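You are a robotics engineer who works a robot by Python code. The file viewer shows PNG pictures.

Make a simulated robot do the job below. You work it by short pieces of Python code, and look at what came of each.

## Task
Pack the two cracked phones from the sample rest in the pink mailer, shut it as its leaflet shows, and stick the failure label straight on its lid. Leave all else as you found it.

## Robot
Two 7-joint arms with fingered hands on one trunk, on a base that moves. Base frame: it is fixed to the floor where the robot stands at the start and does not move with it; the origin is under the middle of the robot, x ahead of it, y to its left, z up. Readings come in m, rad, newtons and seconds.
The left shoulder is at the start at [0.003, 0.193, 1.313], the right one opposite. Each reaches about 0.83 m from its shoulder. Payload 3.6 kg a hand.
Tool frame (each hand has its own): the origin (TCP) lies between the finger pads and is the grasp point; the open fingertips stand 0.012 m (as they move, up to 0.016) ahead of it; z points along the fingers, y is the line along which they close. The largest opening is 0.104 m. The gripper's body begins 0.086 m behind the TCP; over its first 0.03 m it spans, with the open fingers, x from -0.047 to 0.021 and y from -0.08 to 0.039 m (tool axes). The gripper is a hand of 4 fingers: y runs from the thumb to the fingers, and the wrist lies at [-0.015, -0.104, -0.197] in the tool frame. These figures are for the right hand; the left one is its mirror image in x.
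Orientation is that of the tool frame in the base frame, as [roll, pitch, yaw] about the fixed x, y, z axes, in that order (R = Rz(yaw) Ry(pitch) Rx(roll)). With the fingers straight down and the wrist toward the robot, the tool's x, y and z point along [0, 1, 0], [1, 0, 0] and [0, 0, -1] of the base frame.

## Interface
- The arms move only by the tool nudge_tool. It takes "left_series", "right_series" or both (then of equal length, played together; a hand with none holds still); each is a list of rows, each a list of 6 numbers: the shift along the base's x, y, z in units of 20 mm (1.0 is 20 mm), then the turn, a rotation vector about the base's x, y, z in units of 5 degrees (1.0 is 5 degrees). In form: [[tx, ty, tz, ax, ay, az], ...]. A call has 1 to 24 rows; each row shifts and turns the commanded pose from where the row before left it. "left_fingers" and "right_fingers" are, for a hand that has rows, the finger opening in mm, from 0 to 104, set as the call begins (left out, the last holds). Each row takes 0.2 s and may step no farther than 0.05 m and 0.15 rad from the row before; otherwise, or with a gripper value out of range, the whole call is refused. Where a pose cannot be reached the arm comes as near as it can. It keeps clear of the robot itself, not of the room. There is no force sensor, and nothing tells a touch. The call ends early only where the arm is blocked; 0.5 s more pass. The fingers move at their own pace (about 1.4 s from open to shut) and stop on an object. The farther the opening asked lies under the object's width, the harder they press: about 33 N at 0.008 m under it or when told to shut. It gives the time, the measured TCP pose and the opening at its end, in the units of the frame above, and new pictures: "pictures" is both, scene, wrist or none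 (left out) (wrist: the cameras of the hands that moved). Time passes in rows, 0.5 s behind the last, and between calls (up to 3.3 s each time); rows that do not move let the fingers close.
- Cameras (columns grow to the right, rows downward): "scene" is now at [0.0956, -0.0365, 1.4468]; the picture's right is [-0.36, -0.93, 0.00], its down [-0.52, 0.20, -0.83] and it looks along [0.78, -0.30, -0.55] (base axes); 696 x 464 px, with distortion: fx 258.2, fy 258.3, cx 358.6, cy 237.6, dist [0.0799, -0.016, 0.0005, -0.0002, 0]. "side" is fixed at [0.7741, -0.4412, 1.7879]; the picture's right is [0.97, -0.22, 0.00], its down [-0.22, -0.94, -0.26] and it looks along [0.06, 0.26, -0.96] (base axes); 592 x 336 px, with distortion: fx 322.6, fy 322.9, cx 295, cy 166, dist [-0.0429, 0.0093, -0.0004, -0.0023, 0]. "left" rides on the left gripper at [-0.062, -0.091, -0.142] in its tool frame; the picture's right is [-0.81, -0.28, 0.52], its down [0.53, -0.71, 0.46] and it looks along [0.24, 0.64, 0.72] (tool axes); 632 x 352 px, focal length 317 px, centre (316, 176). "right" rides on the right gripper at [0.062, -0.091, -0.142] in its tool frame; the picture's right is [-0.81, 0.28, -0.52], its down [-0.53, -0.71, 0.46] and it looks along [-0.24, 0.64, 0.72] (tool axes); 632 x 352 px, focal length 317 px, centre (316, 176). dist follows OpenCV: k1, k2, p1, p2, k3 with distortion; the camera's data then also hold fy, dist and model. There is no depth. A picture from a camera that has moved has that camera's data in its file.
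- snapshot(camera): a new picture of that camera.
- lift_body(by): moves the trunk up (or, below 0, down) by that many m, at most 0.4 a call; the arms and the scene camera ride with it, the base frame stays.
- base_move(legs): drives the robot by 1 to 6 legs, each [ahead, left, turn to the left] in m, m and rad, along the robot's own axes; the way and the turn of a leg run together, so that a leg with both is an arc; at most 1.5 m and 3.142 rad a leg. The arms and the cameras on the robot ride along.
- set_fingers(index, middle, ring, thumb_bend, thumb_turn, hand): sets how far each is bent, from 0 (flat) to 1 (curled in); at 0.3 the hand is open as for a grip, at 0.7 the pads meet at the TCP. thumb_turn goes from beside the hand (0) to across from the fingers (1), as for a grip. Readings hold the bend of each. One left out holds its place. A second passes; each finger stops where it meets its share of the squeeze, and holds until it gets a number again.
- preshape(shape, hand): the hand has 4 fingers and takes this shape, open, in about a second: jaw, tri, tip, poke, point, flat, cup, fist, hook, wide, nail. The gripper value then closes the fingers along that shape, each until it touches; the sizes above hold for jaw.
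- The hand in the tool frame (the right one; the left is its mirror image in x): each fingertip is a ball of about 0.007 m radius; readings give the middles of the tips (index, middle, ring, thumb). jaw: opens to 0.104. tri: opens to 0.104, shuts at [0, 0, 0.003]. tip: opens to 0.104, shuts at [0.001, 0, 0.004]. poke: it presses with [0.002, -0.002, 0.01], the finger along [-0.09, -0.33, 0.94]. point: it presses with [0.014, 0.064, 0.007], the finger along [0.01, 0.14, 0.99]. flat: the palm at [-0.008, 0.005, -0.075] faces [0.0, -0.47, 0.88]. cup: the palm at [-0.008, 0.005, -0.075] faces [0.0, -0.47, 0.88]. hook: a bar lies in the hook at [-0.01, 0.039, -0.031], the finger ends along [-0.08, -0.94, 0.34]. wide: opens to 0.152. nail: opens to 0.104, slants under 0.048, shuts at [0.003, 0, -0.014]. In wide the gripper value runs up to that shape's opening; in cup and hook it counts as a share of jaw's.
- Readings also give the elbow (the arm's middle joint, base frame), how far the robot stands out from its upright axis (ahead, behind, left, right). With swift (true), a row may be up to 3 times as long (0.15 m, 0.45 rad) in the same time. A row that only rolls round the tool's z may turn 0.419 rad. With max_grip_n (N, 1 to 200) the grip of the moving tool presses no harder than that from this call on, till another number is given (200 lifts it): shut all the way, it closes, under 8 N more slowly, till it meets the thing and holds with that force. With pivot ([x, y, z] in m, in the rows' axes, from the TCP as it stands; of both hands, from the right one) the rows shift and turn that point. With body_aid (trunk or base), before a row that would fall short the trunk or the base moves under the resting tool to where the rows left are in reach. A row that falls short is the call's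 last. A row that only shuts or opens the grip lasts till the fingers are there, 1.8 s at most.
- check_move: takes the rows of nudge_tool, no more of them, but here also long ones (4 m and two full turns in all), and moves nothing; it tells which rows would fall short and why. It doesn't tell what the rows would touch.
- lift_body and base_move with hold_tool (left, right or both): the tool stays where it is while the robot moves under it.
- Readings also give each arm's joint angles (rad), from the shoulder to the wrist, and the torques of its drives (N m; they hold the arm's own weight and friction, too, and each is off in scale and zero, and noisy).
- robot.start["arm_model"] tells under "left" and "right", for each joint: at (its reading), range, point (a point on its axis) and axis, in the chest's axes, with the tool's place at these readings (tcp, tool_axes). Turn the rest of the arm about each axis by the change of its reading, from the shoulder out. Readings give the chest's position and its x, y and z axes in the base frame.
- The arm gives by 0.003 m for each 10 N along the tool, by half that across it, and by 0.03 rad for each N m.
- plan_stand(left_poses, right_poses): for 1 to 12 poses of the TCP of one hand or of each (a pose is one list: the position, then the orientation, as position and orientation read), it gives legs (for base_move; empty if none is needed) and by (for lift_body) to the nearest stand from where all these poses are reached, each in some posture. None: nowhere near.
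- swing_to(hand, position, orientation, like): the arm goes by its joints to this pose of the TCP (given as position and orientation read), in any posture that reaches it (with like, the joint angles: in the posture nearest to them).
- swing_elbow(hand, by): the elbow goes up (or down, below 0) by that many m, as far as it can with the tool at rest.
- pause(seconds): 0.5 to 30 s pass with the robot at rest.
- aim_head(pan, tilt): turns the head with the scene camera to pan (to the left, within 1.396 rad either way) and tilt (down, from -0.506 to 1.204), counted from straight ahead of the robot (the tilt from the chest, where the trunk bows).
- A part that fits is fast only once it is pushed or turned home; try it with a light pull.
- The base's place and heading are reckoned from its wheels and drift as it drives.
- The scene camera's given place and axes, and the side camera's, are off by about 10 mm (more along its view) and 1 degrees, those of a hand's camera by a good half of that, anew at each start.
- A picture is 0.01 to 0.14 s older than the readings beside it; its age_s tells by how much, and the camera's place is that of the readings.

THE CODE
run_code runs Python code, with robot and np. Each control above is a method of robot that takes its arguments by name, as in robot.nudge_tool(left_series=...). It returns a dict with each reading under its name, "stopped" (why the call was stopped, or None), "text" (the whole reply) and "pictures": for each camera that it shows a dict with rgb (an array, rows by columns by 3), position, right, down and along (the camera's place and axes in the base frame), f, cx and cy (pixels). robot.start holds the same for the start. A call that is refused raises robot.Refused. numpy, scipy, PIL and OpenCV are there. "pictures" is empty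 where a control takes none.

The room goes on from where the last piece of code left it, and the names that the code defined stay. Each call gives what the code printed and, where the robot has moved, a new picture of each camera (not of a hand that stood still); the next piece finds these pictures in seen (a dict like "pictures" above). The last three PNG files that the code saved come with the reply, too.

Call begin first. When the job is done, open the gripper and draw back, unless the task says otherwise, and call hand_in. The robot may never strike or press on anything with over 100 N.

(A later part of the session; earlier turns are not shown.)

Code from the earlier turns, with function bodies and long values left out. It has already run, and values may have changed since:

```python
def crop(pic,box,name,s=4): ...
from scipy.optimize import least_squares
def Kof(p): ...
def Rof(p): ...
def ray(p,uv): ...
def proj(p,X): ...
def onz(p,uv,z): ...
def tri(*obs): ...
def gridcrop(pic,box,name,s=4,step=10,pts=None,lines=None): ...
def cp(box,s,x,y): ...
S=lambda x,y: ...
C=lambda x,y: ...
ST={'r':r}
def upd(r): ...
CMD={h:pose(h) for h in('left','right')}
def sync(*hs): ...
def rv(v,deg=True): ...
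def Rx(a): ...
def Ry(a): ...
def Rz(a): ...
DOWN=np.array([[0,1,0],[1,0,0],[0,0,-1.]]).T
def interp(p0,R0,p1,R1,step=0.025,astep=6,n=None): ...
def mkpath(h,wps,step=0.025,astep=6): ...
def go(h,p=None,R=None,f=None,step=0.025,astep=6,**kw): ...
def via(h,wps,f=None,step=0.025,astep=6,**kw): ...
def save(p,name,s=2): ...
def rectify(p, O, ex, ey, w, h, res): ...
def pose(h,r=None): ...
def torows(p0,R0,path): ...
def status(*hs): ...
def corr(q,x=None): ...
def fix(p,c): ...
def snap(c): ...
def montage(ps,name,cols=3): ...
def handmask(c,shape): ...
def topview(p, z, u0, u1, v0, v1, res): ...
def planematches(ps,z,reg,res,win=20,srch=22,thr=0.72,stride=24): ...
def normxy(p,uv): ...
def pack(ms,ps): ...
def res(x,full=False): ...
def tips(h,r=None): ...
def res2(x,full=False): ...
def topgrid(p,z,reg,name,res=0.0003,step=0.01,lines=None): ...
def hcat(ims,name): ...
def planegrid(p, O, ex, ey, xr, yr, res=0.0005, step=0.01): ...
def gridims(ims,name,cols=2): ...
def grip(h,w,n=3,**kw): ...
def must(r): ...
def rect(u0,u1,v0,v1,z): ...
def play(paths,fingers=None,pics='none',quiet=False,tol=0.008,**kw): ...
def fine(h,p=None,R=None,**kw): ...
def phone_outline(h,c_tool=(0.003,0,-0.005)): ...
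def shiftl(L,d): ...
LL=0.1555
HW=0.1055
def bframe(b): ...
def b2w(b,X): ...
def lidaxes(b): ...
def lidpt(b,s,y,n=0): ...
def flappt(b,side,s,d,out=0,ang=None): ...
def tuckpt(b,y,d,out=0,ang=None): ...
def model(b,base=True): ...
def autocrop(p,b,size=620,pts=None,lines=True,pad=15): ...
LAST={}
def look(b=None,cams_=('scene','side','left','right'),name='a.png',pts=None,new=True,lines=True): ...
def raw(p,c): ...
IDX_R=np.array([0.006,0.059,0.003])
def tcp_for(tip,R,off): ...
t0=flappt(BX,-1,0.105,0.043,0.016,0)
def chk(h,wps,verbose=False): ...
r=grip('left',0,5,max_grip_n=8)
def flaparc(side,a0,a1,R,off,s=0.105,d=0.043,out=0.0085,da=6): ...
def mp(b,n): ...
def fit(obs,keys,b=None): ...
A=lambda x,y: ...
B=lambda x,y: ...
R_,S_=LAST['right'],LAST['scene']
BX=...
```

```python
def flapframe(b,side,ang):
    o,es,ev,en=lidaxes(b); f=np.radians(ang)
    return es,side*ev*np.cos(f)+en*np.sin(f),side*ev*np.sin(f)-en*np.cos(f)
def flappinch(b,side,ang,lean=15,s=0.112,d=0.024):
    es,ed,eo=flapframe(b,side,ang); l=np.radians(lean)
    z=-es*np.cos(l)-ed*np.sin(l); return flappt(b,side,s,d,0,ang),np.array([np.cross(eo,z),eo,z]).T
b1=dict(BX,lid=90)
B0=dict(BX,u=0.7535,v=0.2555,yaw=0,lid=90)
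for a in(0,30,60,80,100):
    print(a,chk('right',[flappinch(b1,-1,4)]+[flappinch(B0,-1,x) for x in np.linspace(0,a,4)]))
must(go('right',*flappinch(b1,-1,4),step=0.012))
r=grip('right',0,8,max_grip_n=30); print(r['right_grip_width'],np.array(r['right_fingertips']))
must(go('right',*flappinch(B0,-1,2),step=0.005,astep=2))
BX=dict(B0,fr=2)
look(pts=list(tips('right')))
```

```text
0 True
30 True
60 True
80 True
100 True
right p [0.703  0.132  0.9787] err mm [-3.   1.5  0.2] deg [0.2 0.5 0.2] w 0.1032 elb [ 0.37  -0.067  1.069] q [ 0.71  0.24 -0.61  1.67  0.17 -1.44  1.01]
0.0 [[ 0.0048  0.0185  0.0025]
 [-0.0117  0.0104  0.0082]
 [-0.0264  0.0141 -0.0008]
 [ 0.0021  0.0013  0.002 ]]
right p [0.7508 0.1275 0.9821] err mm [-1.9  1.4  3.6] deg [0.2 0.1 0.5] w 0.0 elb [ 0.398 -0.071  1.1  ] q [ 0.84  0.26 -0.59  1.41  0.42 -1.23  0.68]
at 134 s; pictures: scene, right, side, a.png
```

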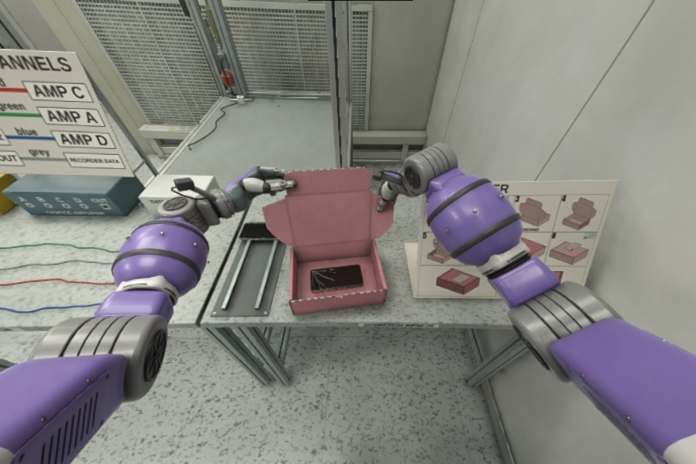

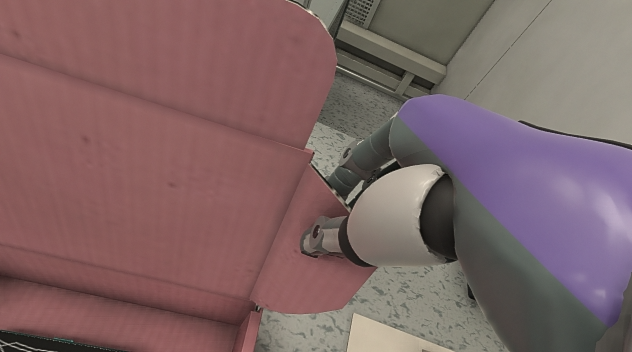

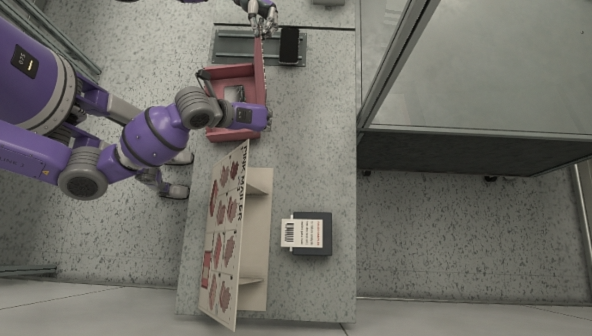

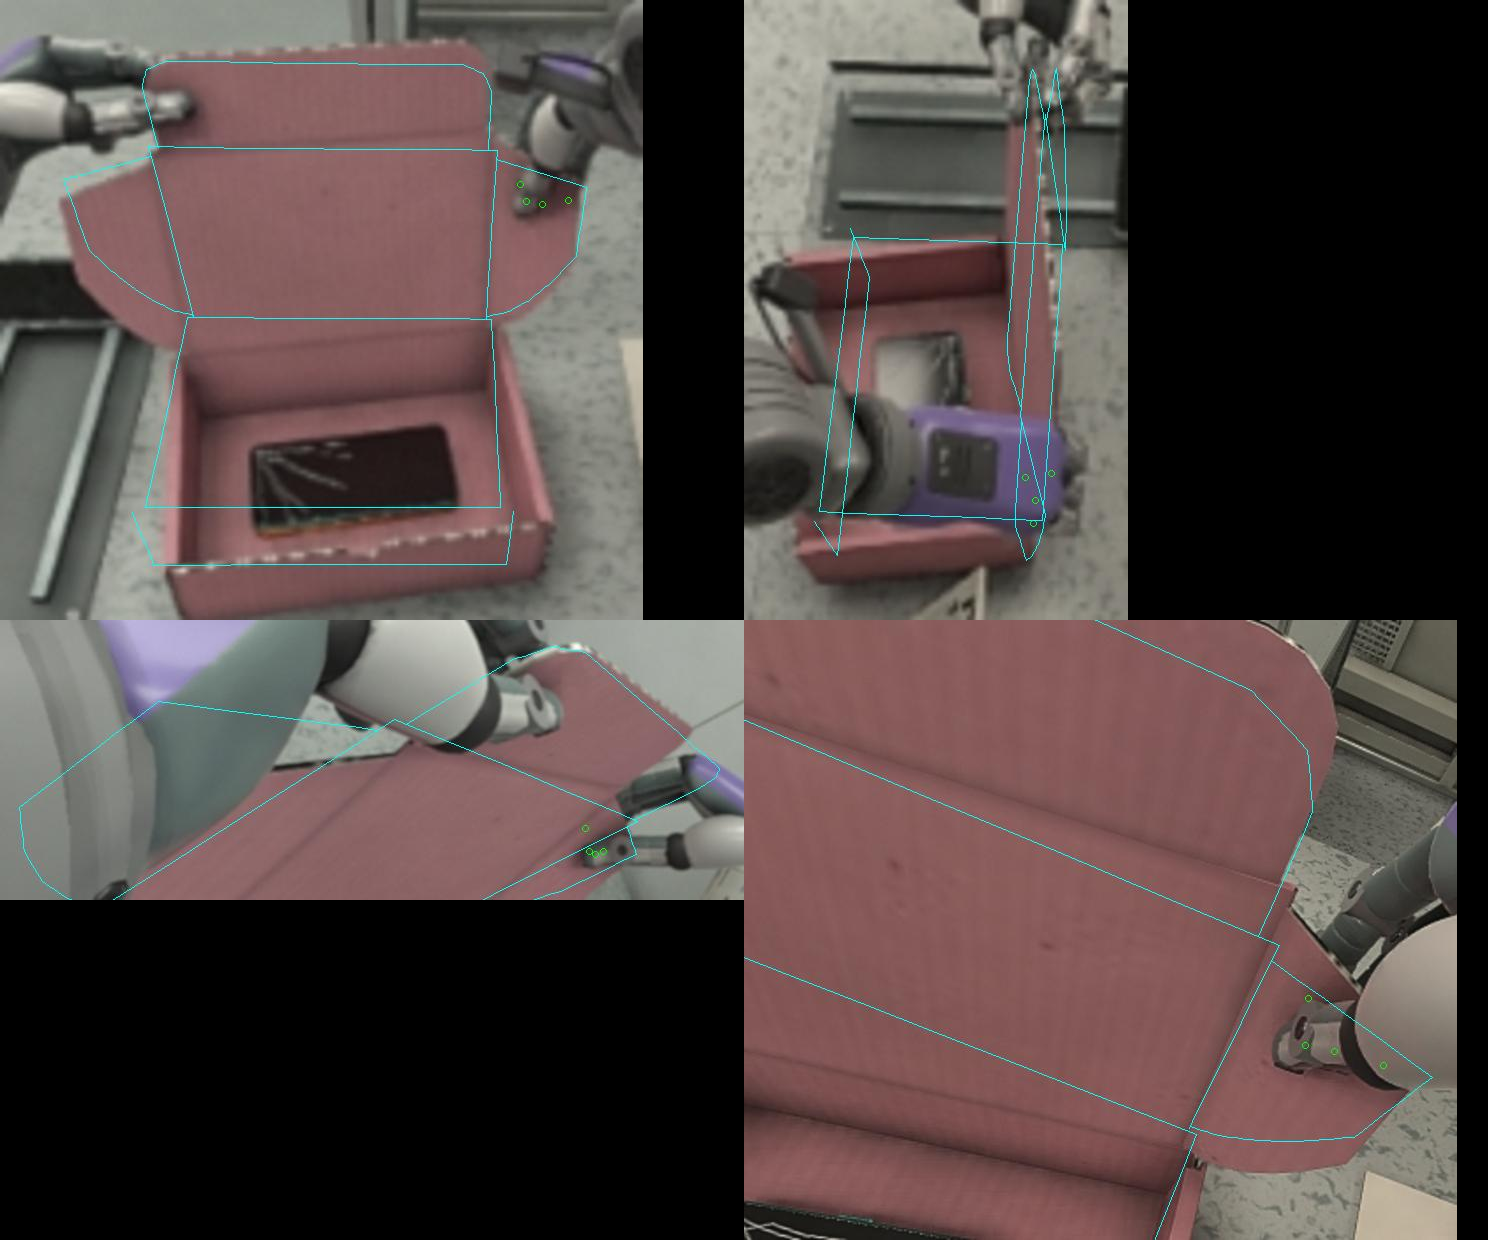

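```python
gridcrop(LAST['right'],(0,0,420,352),'a.png',3)
gridcrop(LAST['scene'],(255,160,405,325),'b.png',6)
```

```text
at 134 s; pictures: a.png, b.png
```

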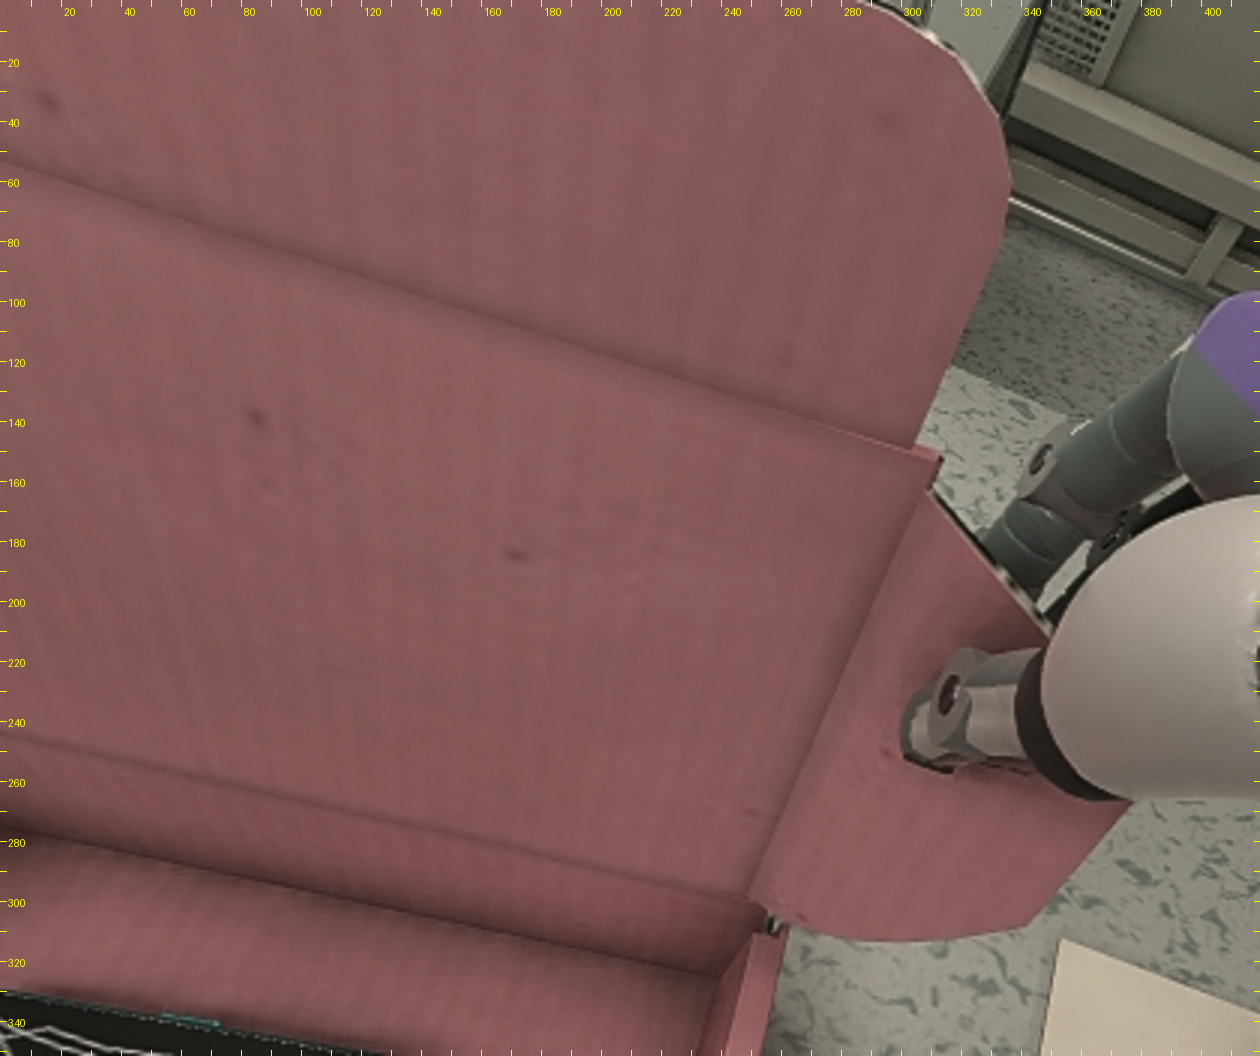

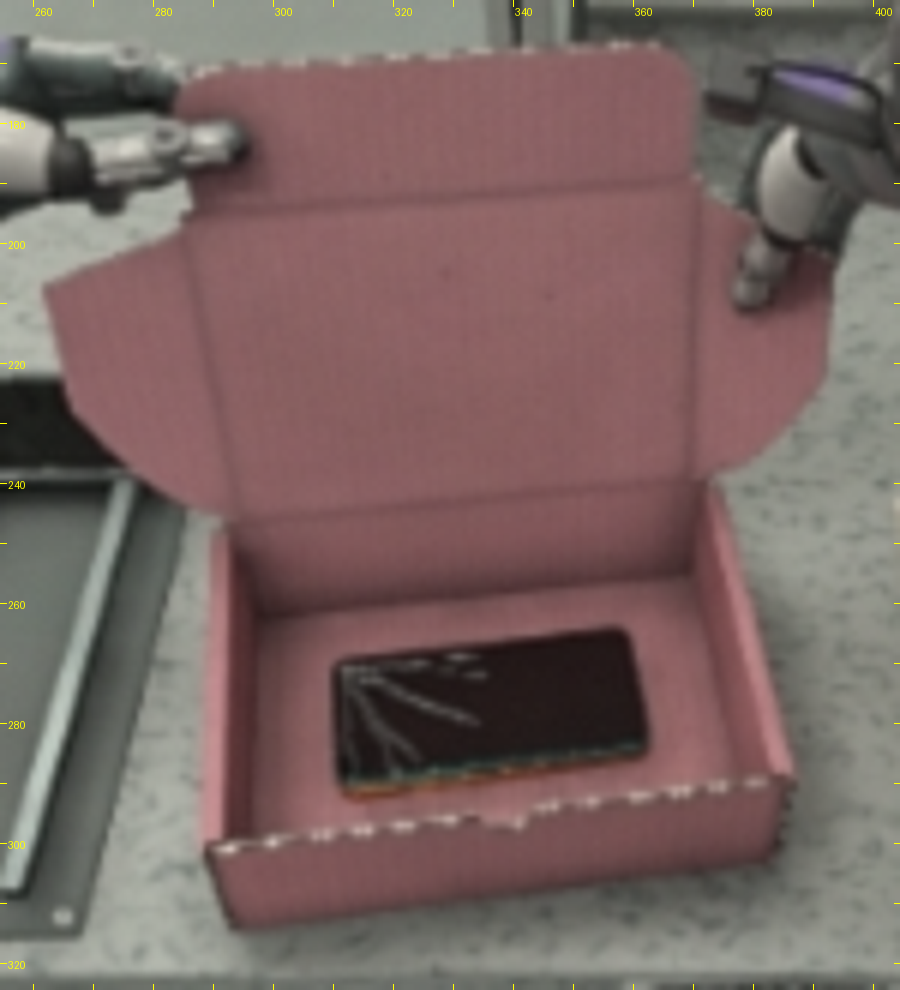

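```python
A=lambda x,y:cp((0,0),3,x,y); B=lambda x,y:cp((255,160),6,x,y); R_,S_=LAST['right'],LAST['scene']
BX=fit([(R_,'HR',A(750,900)),(R_,'LR',A(938,462)),(R_,'fr2',A(1027,926)),(R_,'iBR',A(715,976)),(S_,'FLt',B(207,852)),(S_,'FRt',B(790,782)),(S_,'FLb',B(235,930)),(S_,'HL',B(238,523)),(S_,'fl1',B(44,288)),(S_,'LL',B(182,218)),(S_,'tL',B(220,68)),(S_,'tR',B(657,42)),(S_,'fr1',B(835,260))],['u','v','yaw','lid','fl','fr','tk'])
r=ST['r']; print(r['right_bend'],r['right_fingertips'],r['left_fingertips'])
def inflap(b,side,X):
    es,ed,eo=flapframe(b,side,b['fl' if side>0 else 'fr']); return (X-flappt(b,side,0,0))@np.array([es,ed,eo]).T
print(inflap(BX,-1,tips('right')))
```

```text
{'u': 0.7282, 'v': 0.252, 'yaw': 7.4199, 'lid': 102.9812, 'fl': -3.8422, 'fr': 23.5779, 'tk': 3.0193}
[[0.3, 3.6], [-1.5, -0.5], [1.1, 0.5], [6.2, -1.2], [-0.5, -1.2], [-0.9, -0.9], [-0.2, -0.7], [0.8, 0.8], [-0.3, -0.1], [-0.6, 0.3], [-2.2, 0.2], [-1.9, -0.0], [0.5, -0.4]]
[0.63, 0.66, 0.69, 0.7, 1.0] [[0.0048, 0.0185, 0.0025], [-0.0119, 0.0092, 0.0068], [-0.0274, 0.0101, -0.0001], [0.0009, 0.0024, 0.0022]] [[-0.0084, 0.007, 0.0049], [0.0088, 0.0068, 0.0034], [0.0241, -0.0045, -0.0662], [-0.0006, -0.0068, 0.0029]]
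[[ 0.1172  0.0174  0.0066]
 [ 0.1063  0.0333  0.0034]
 [ 0.1084  0.0495  0.008 ]
 [ 0.1128  0.0249 -0.0075]]
at 134 s; pictures: none, as the robot has not moved
```

```python
def arcpath(h,o,ax,deg,da=4,p0R0=None):
    p0,R0=p0R0 or CMD[h]; n=max(1,int(np.ceil(abs(deg)/da))); ax=np.array(ax)/np.linalg.norm(ax)
    return [(o+rv(ax*deg*k/n)@(p0-o),rv(ax*deg*k/n)@R0) for k in range(1,n+1)]
o,es,ev,en=lidaxes(BX); oc=flappt(BX,-1,0.11,0)
path=arcpath('right',oc,-es,35)
assert chk('right',path)
must(play({'right':path}))
BX['fr']+=35
look(pts=list(tips('right')))
print(ST['r']['right_fingertips'])
```

```text
right p [0.7398 0.141  0.9813] err mm [-1.5  2.3  0.6] deg [ 0.1 -0.2  0.8] w 0.0 elb [ 0.402 -0.004  1.094] q [ 0.85  0.06 -0.7   1.39 -0.14 -1.58  1.27]
[[0.0048, 0.0185, 0.0025], [-0.0119, 0.0092, 0.0068], [-0.0272, 0.0088, -0.0008], [0.0009, 0.0024, 0.0022]]
at 136 s; pictures: scene, right, side, a.png
```

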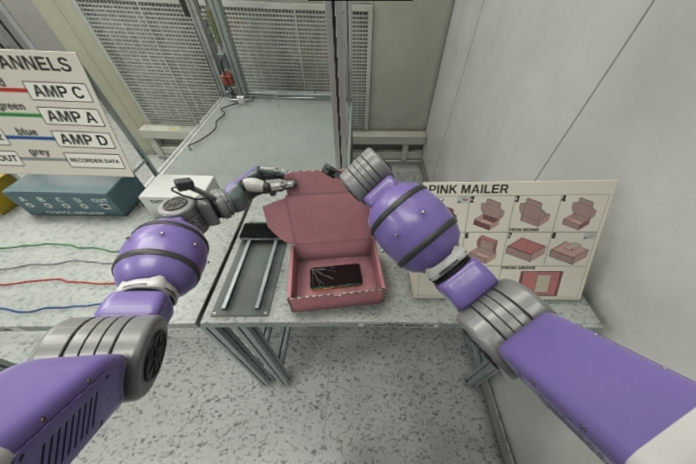

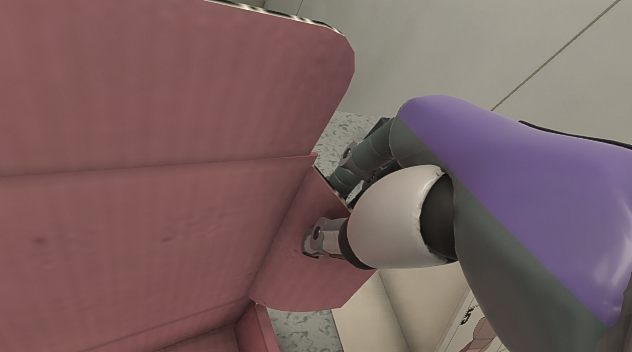

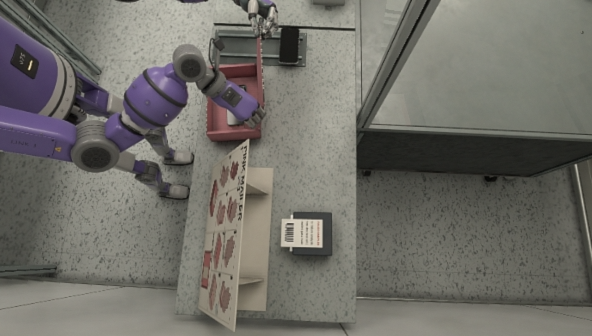

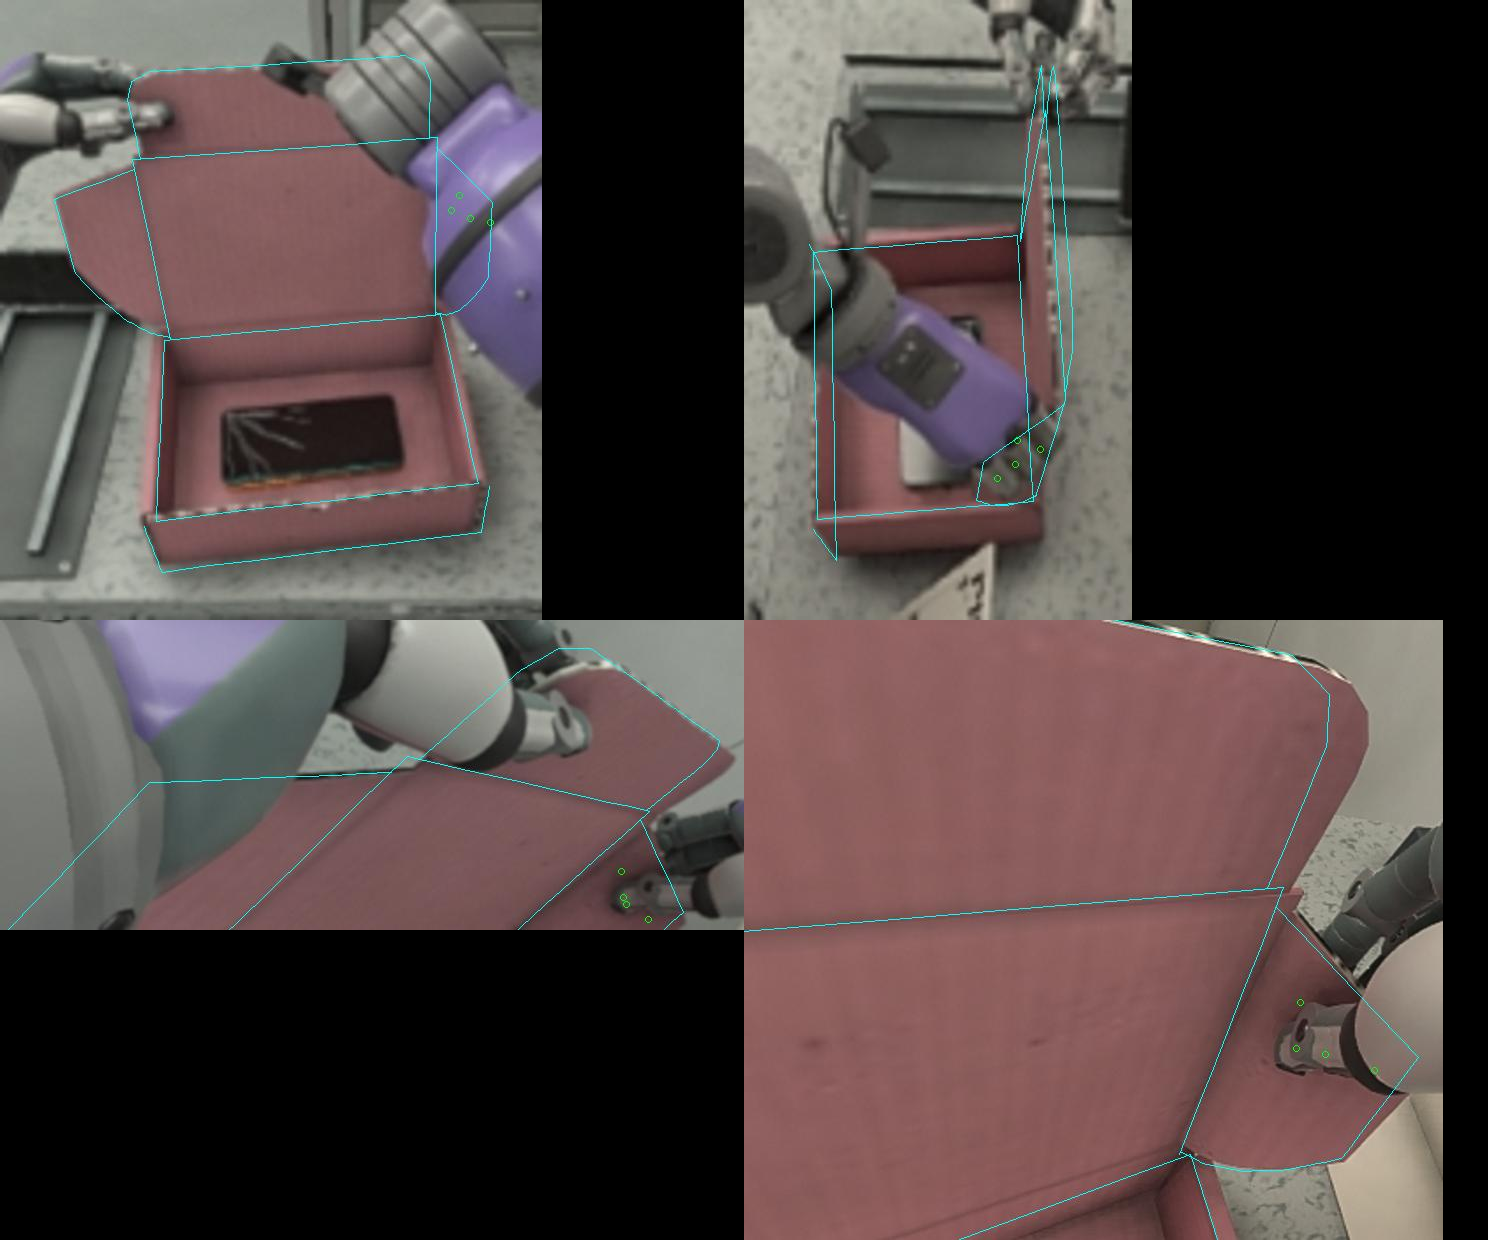

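```python
BX.update(yaw=5.5,u=0.730,lid=102)
def inlid(b,X): o,es,ev,en=lidaxes(b); return (np.atleast_2d(X)-o)@np.array([es,ev,en]).T
HP={'cam':[0.062,-0.091,-0.142],'thumbbase':[0.02,-0.06,-0.08],'thumbmid':[0.012,-0.03,-0.04],'knuckle':[0.024,0.03,-0.07],'wrist':[-0.015,-0.104,-0.197]}
o,es,ev,en=lidaxes(BX); oc=flappt(BX,-1,0.11,0)
for a in(1,20,40,60):
    p_,R_=arcpath('right',oc,-es,a)[-1]
    print(a,chk('right',arcpath('right',oc,-es,a,10)),{k:np.round(inlid(BX,p_+R_@v)[0],3).tolist() for k,v in HP.items()})
```

```text
1 True {'cam': [0.242, -0.015, 0.098], 'thumbbase': [0.179, -0.063, 0.081], 'thumbmid': [0.146, -0.087, 0.051], 'knuckle': [0.19, -0.12, 0.011], 'wrist': [0.27, -0.066, 0.174]}
20 True {'cam': [0.242, 0.012, 0.063], 'thumbbase': [0.179, -0.039, 0.063], 'thumbmid': [0.146, -0.071, 0.042], 'knuckle': [0.19, -0.116, 0.015], 'wrist': [0.27, -0.012, 0.151]}
40 True {'cam': [0.242, 0.026, 0.019], 'thumbbase': [0.179, -0.022, 0.036], 'thumbmid': [0.146, -0.059, 0.028], 'knuckle': [0.19, -0.11, 0.018], 'wrist': [0.27, 0.034, 0.11]}
right hand would fall short: row 5, 6 (row 5: joint 2 at its end (1 is at the shoulder); short by 0.005 m and 0.122 rad; the last pose is in reach with the trunk moved by -0.1 m; with body_aid the robot looks for a place from which the rows are in reach)
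right fingertips at the last pose, as now bent (base frame): [[0.758, -0.051, 0.984], [0.744, -0.039, 0.976], [0.73, -0.032, 0.982], [0.759, -0.035, 0.98]]
60 False {'cam': [0.242, 0.025, -0.027], 'thumbbase': [0.179, -0.014, 0.005], 'thumbmid': [0.146, -0.052, 0.01], 'knuckle': [0.19, -0.103, 0.018], 'wrist': [0.27, 0.063, 0.056]}
at 136 s; pictures: scene, side
```

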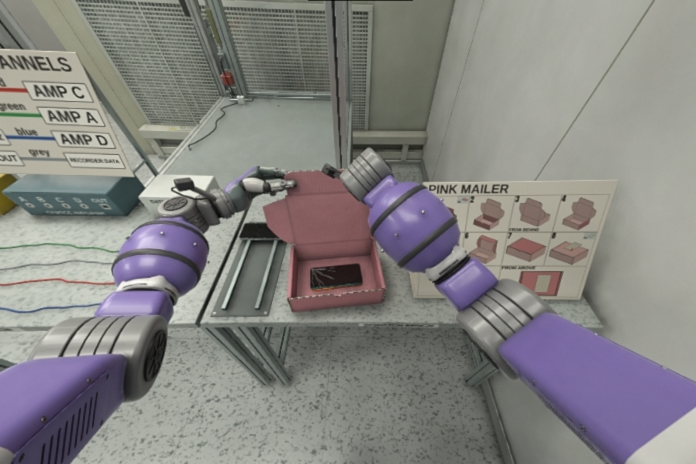

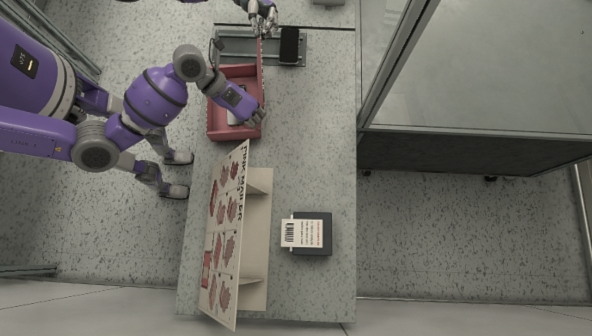

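```python
must(play({'right':arcpath('right',oc,-es,40)}))
BX['fr']=99
look(pts=list(tips('right')),name='a.png')
r=grip('right',70,5)
BX['fr']=75
look(pts=list(tips('right')),name='b.png')
```

```text
right p [0.7395 0.1592 0.9812] err mm [-0.3  3.6  0.5] deg [ 0.  -0.   0.2] w 0.0 elb [0.439 0.12  1.201] q [ 1.22 -0.34 -0.85  0.45 -0.18 -1.75  1.94]
at 141 s; pictures: scene, right, side, a.png, b.png
```

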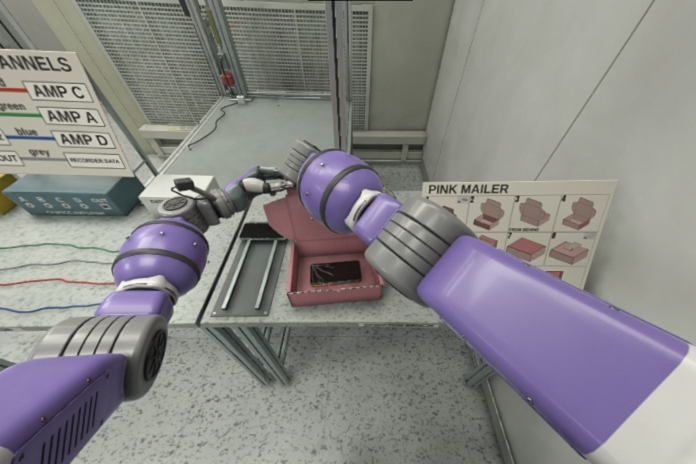

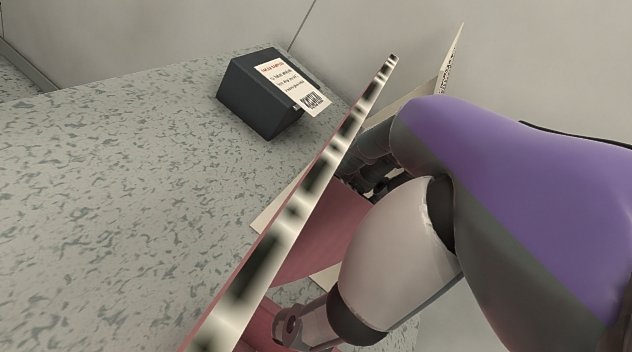

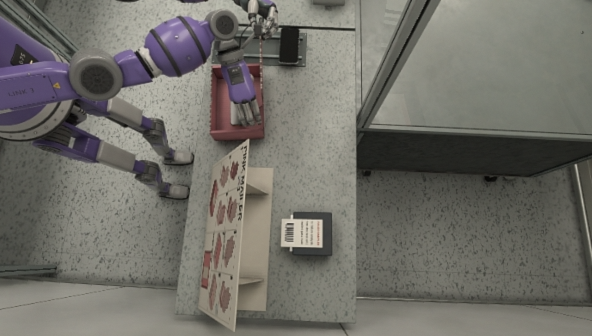

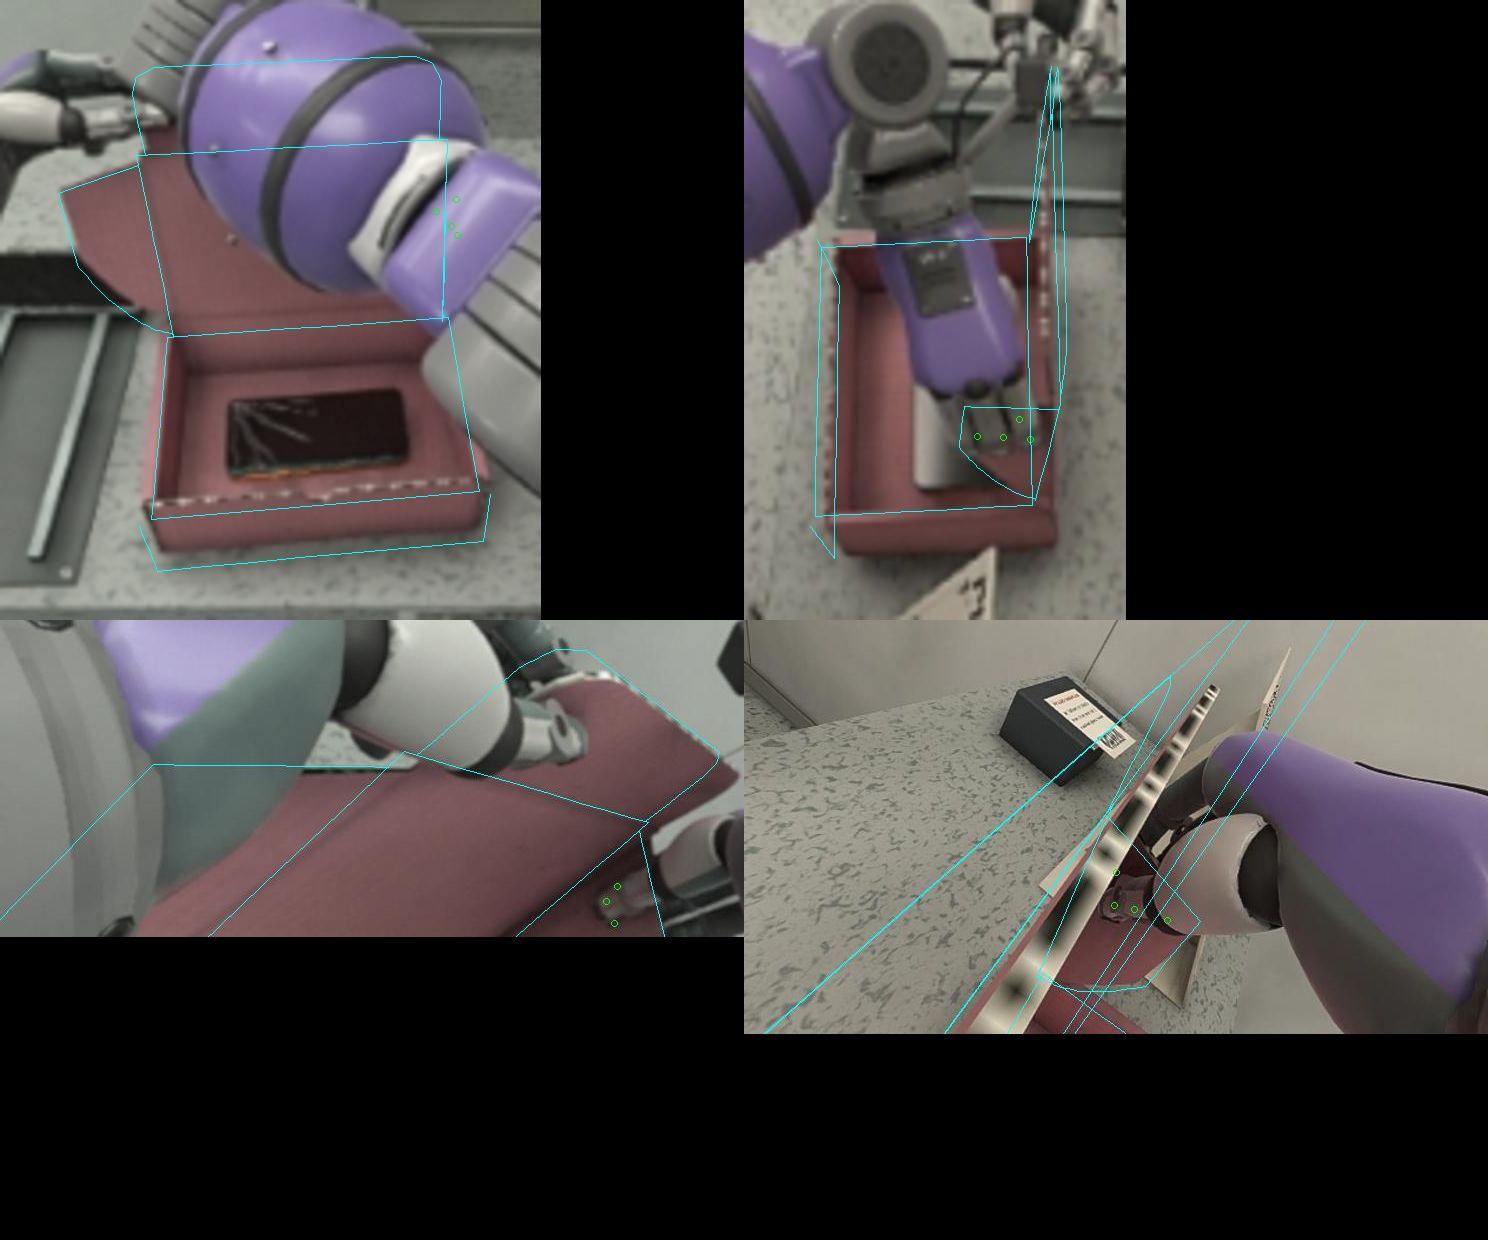

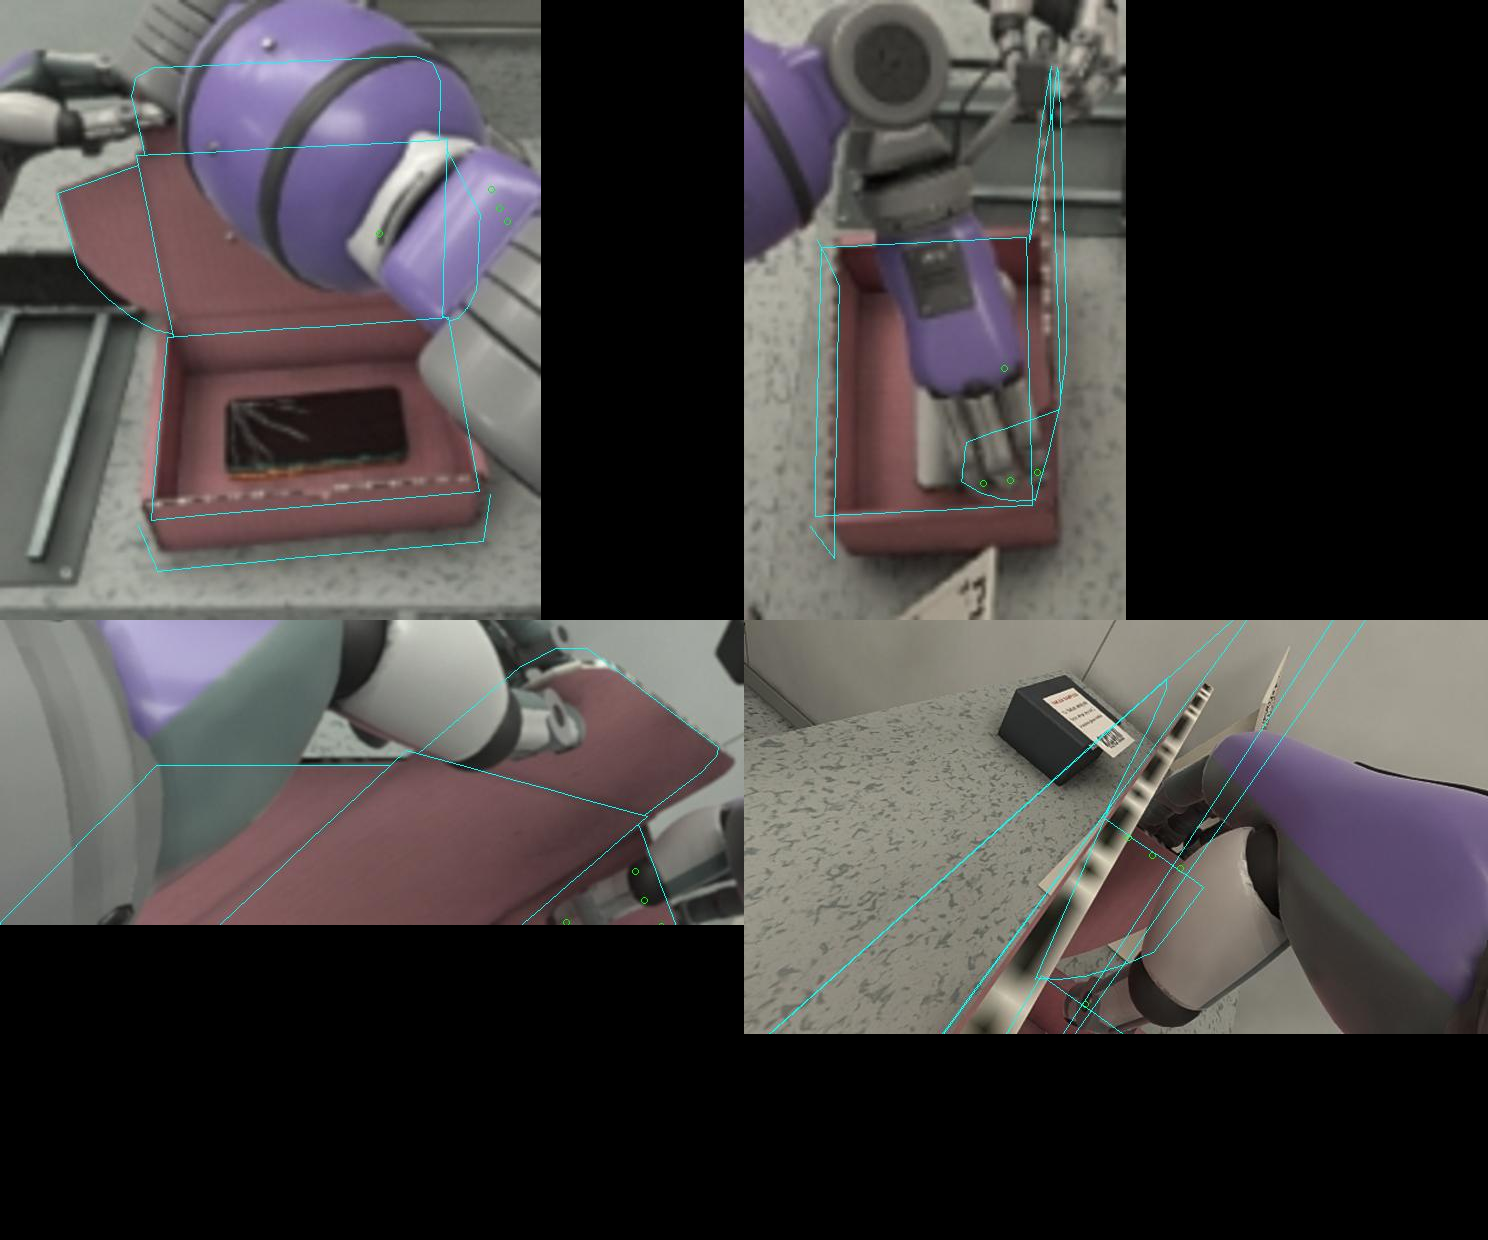

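```python
p_,R_=arcpath('right',oc,-es,-20)[-1]
w1=(p_-R_[:,2]*0.015,R_)
p_,R_=arcpath('right',oc,-es,-45)[-1]
w2=(p_-R_[:,2]*0.06,R_)
VIEW_R=(np.array([0.58,0.07,1.06]),Rz(12)@DOWN)
assert chk('right',[w1,w2,VIEW_R])
must(via('right',[w1,w2,VIEW_R]))
BX.update(u=0.738,lid=97,yaw=4.5,fr=65)
look()
gridcrop(LAST['right'],(0,0,420,352),'b.png',3)
gridcrop(LAST['scene'],(255,160,405,325),'c.png',6)
```

```text
right p [0.5783 0.0724 1.0608] err mm [-1.7  2.4  0.8] deg [-0.1  0.1  0.3] w 0.0714 elb [ 0.367 -0.219  1.181] q [ 1.01  0.83 -0.98  2.26  0.7  -1.53  0.97]
at 144 s; pictures: scene, right, side, a.png, b.png, c.png
```

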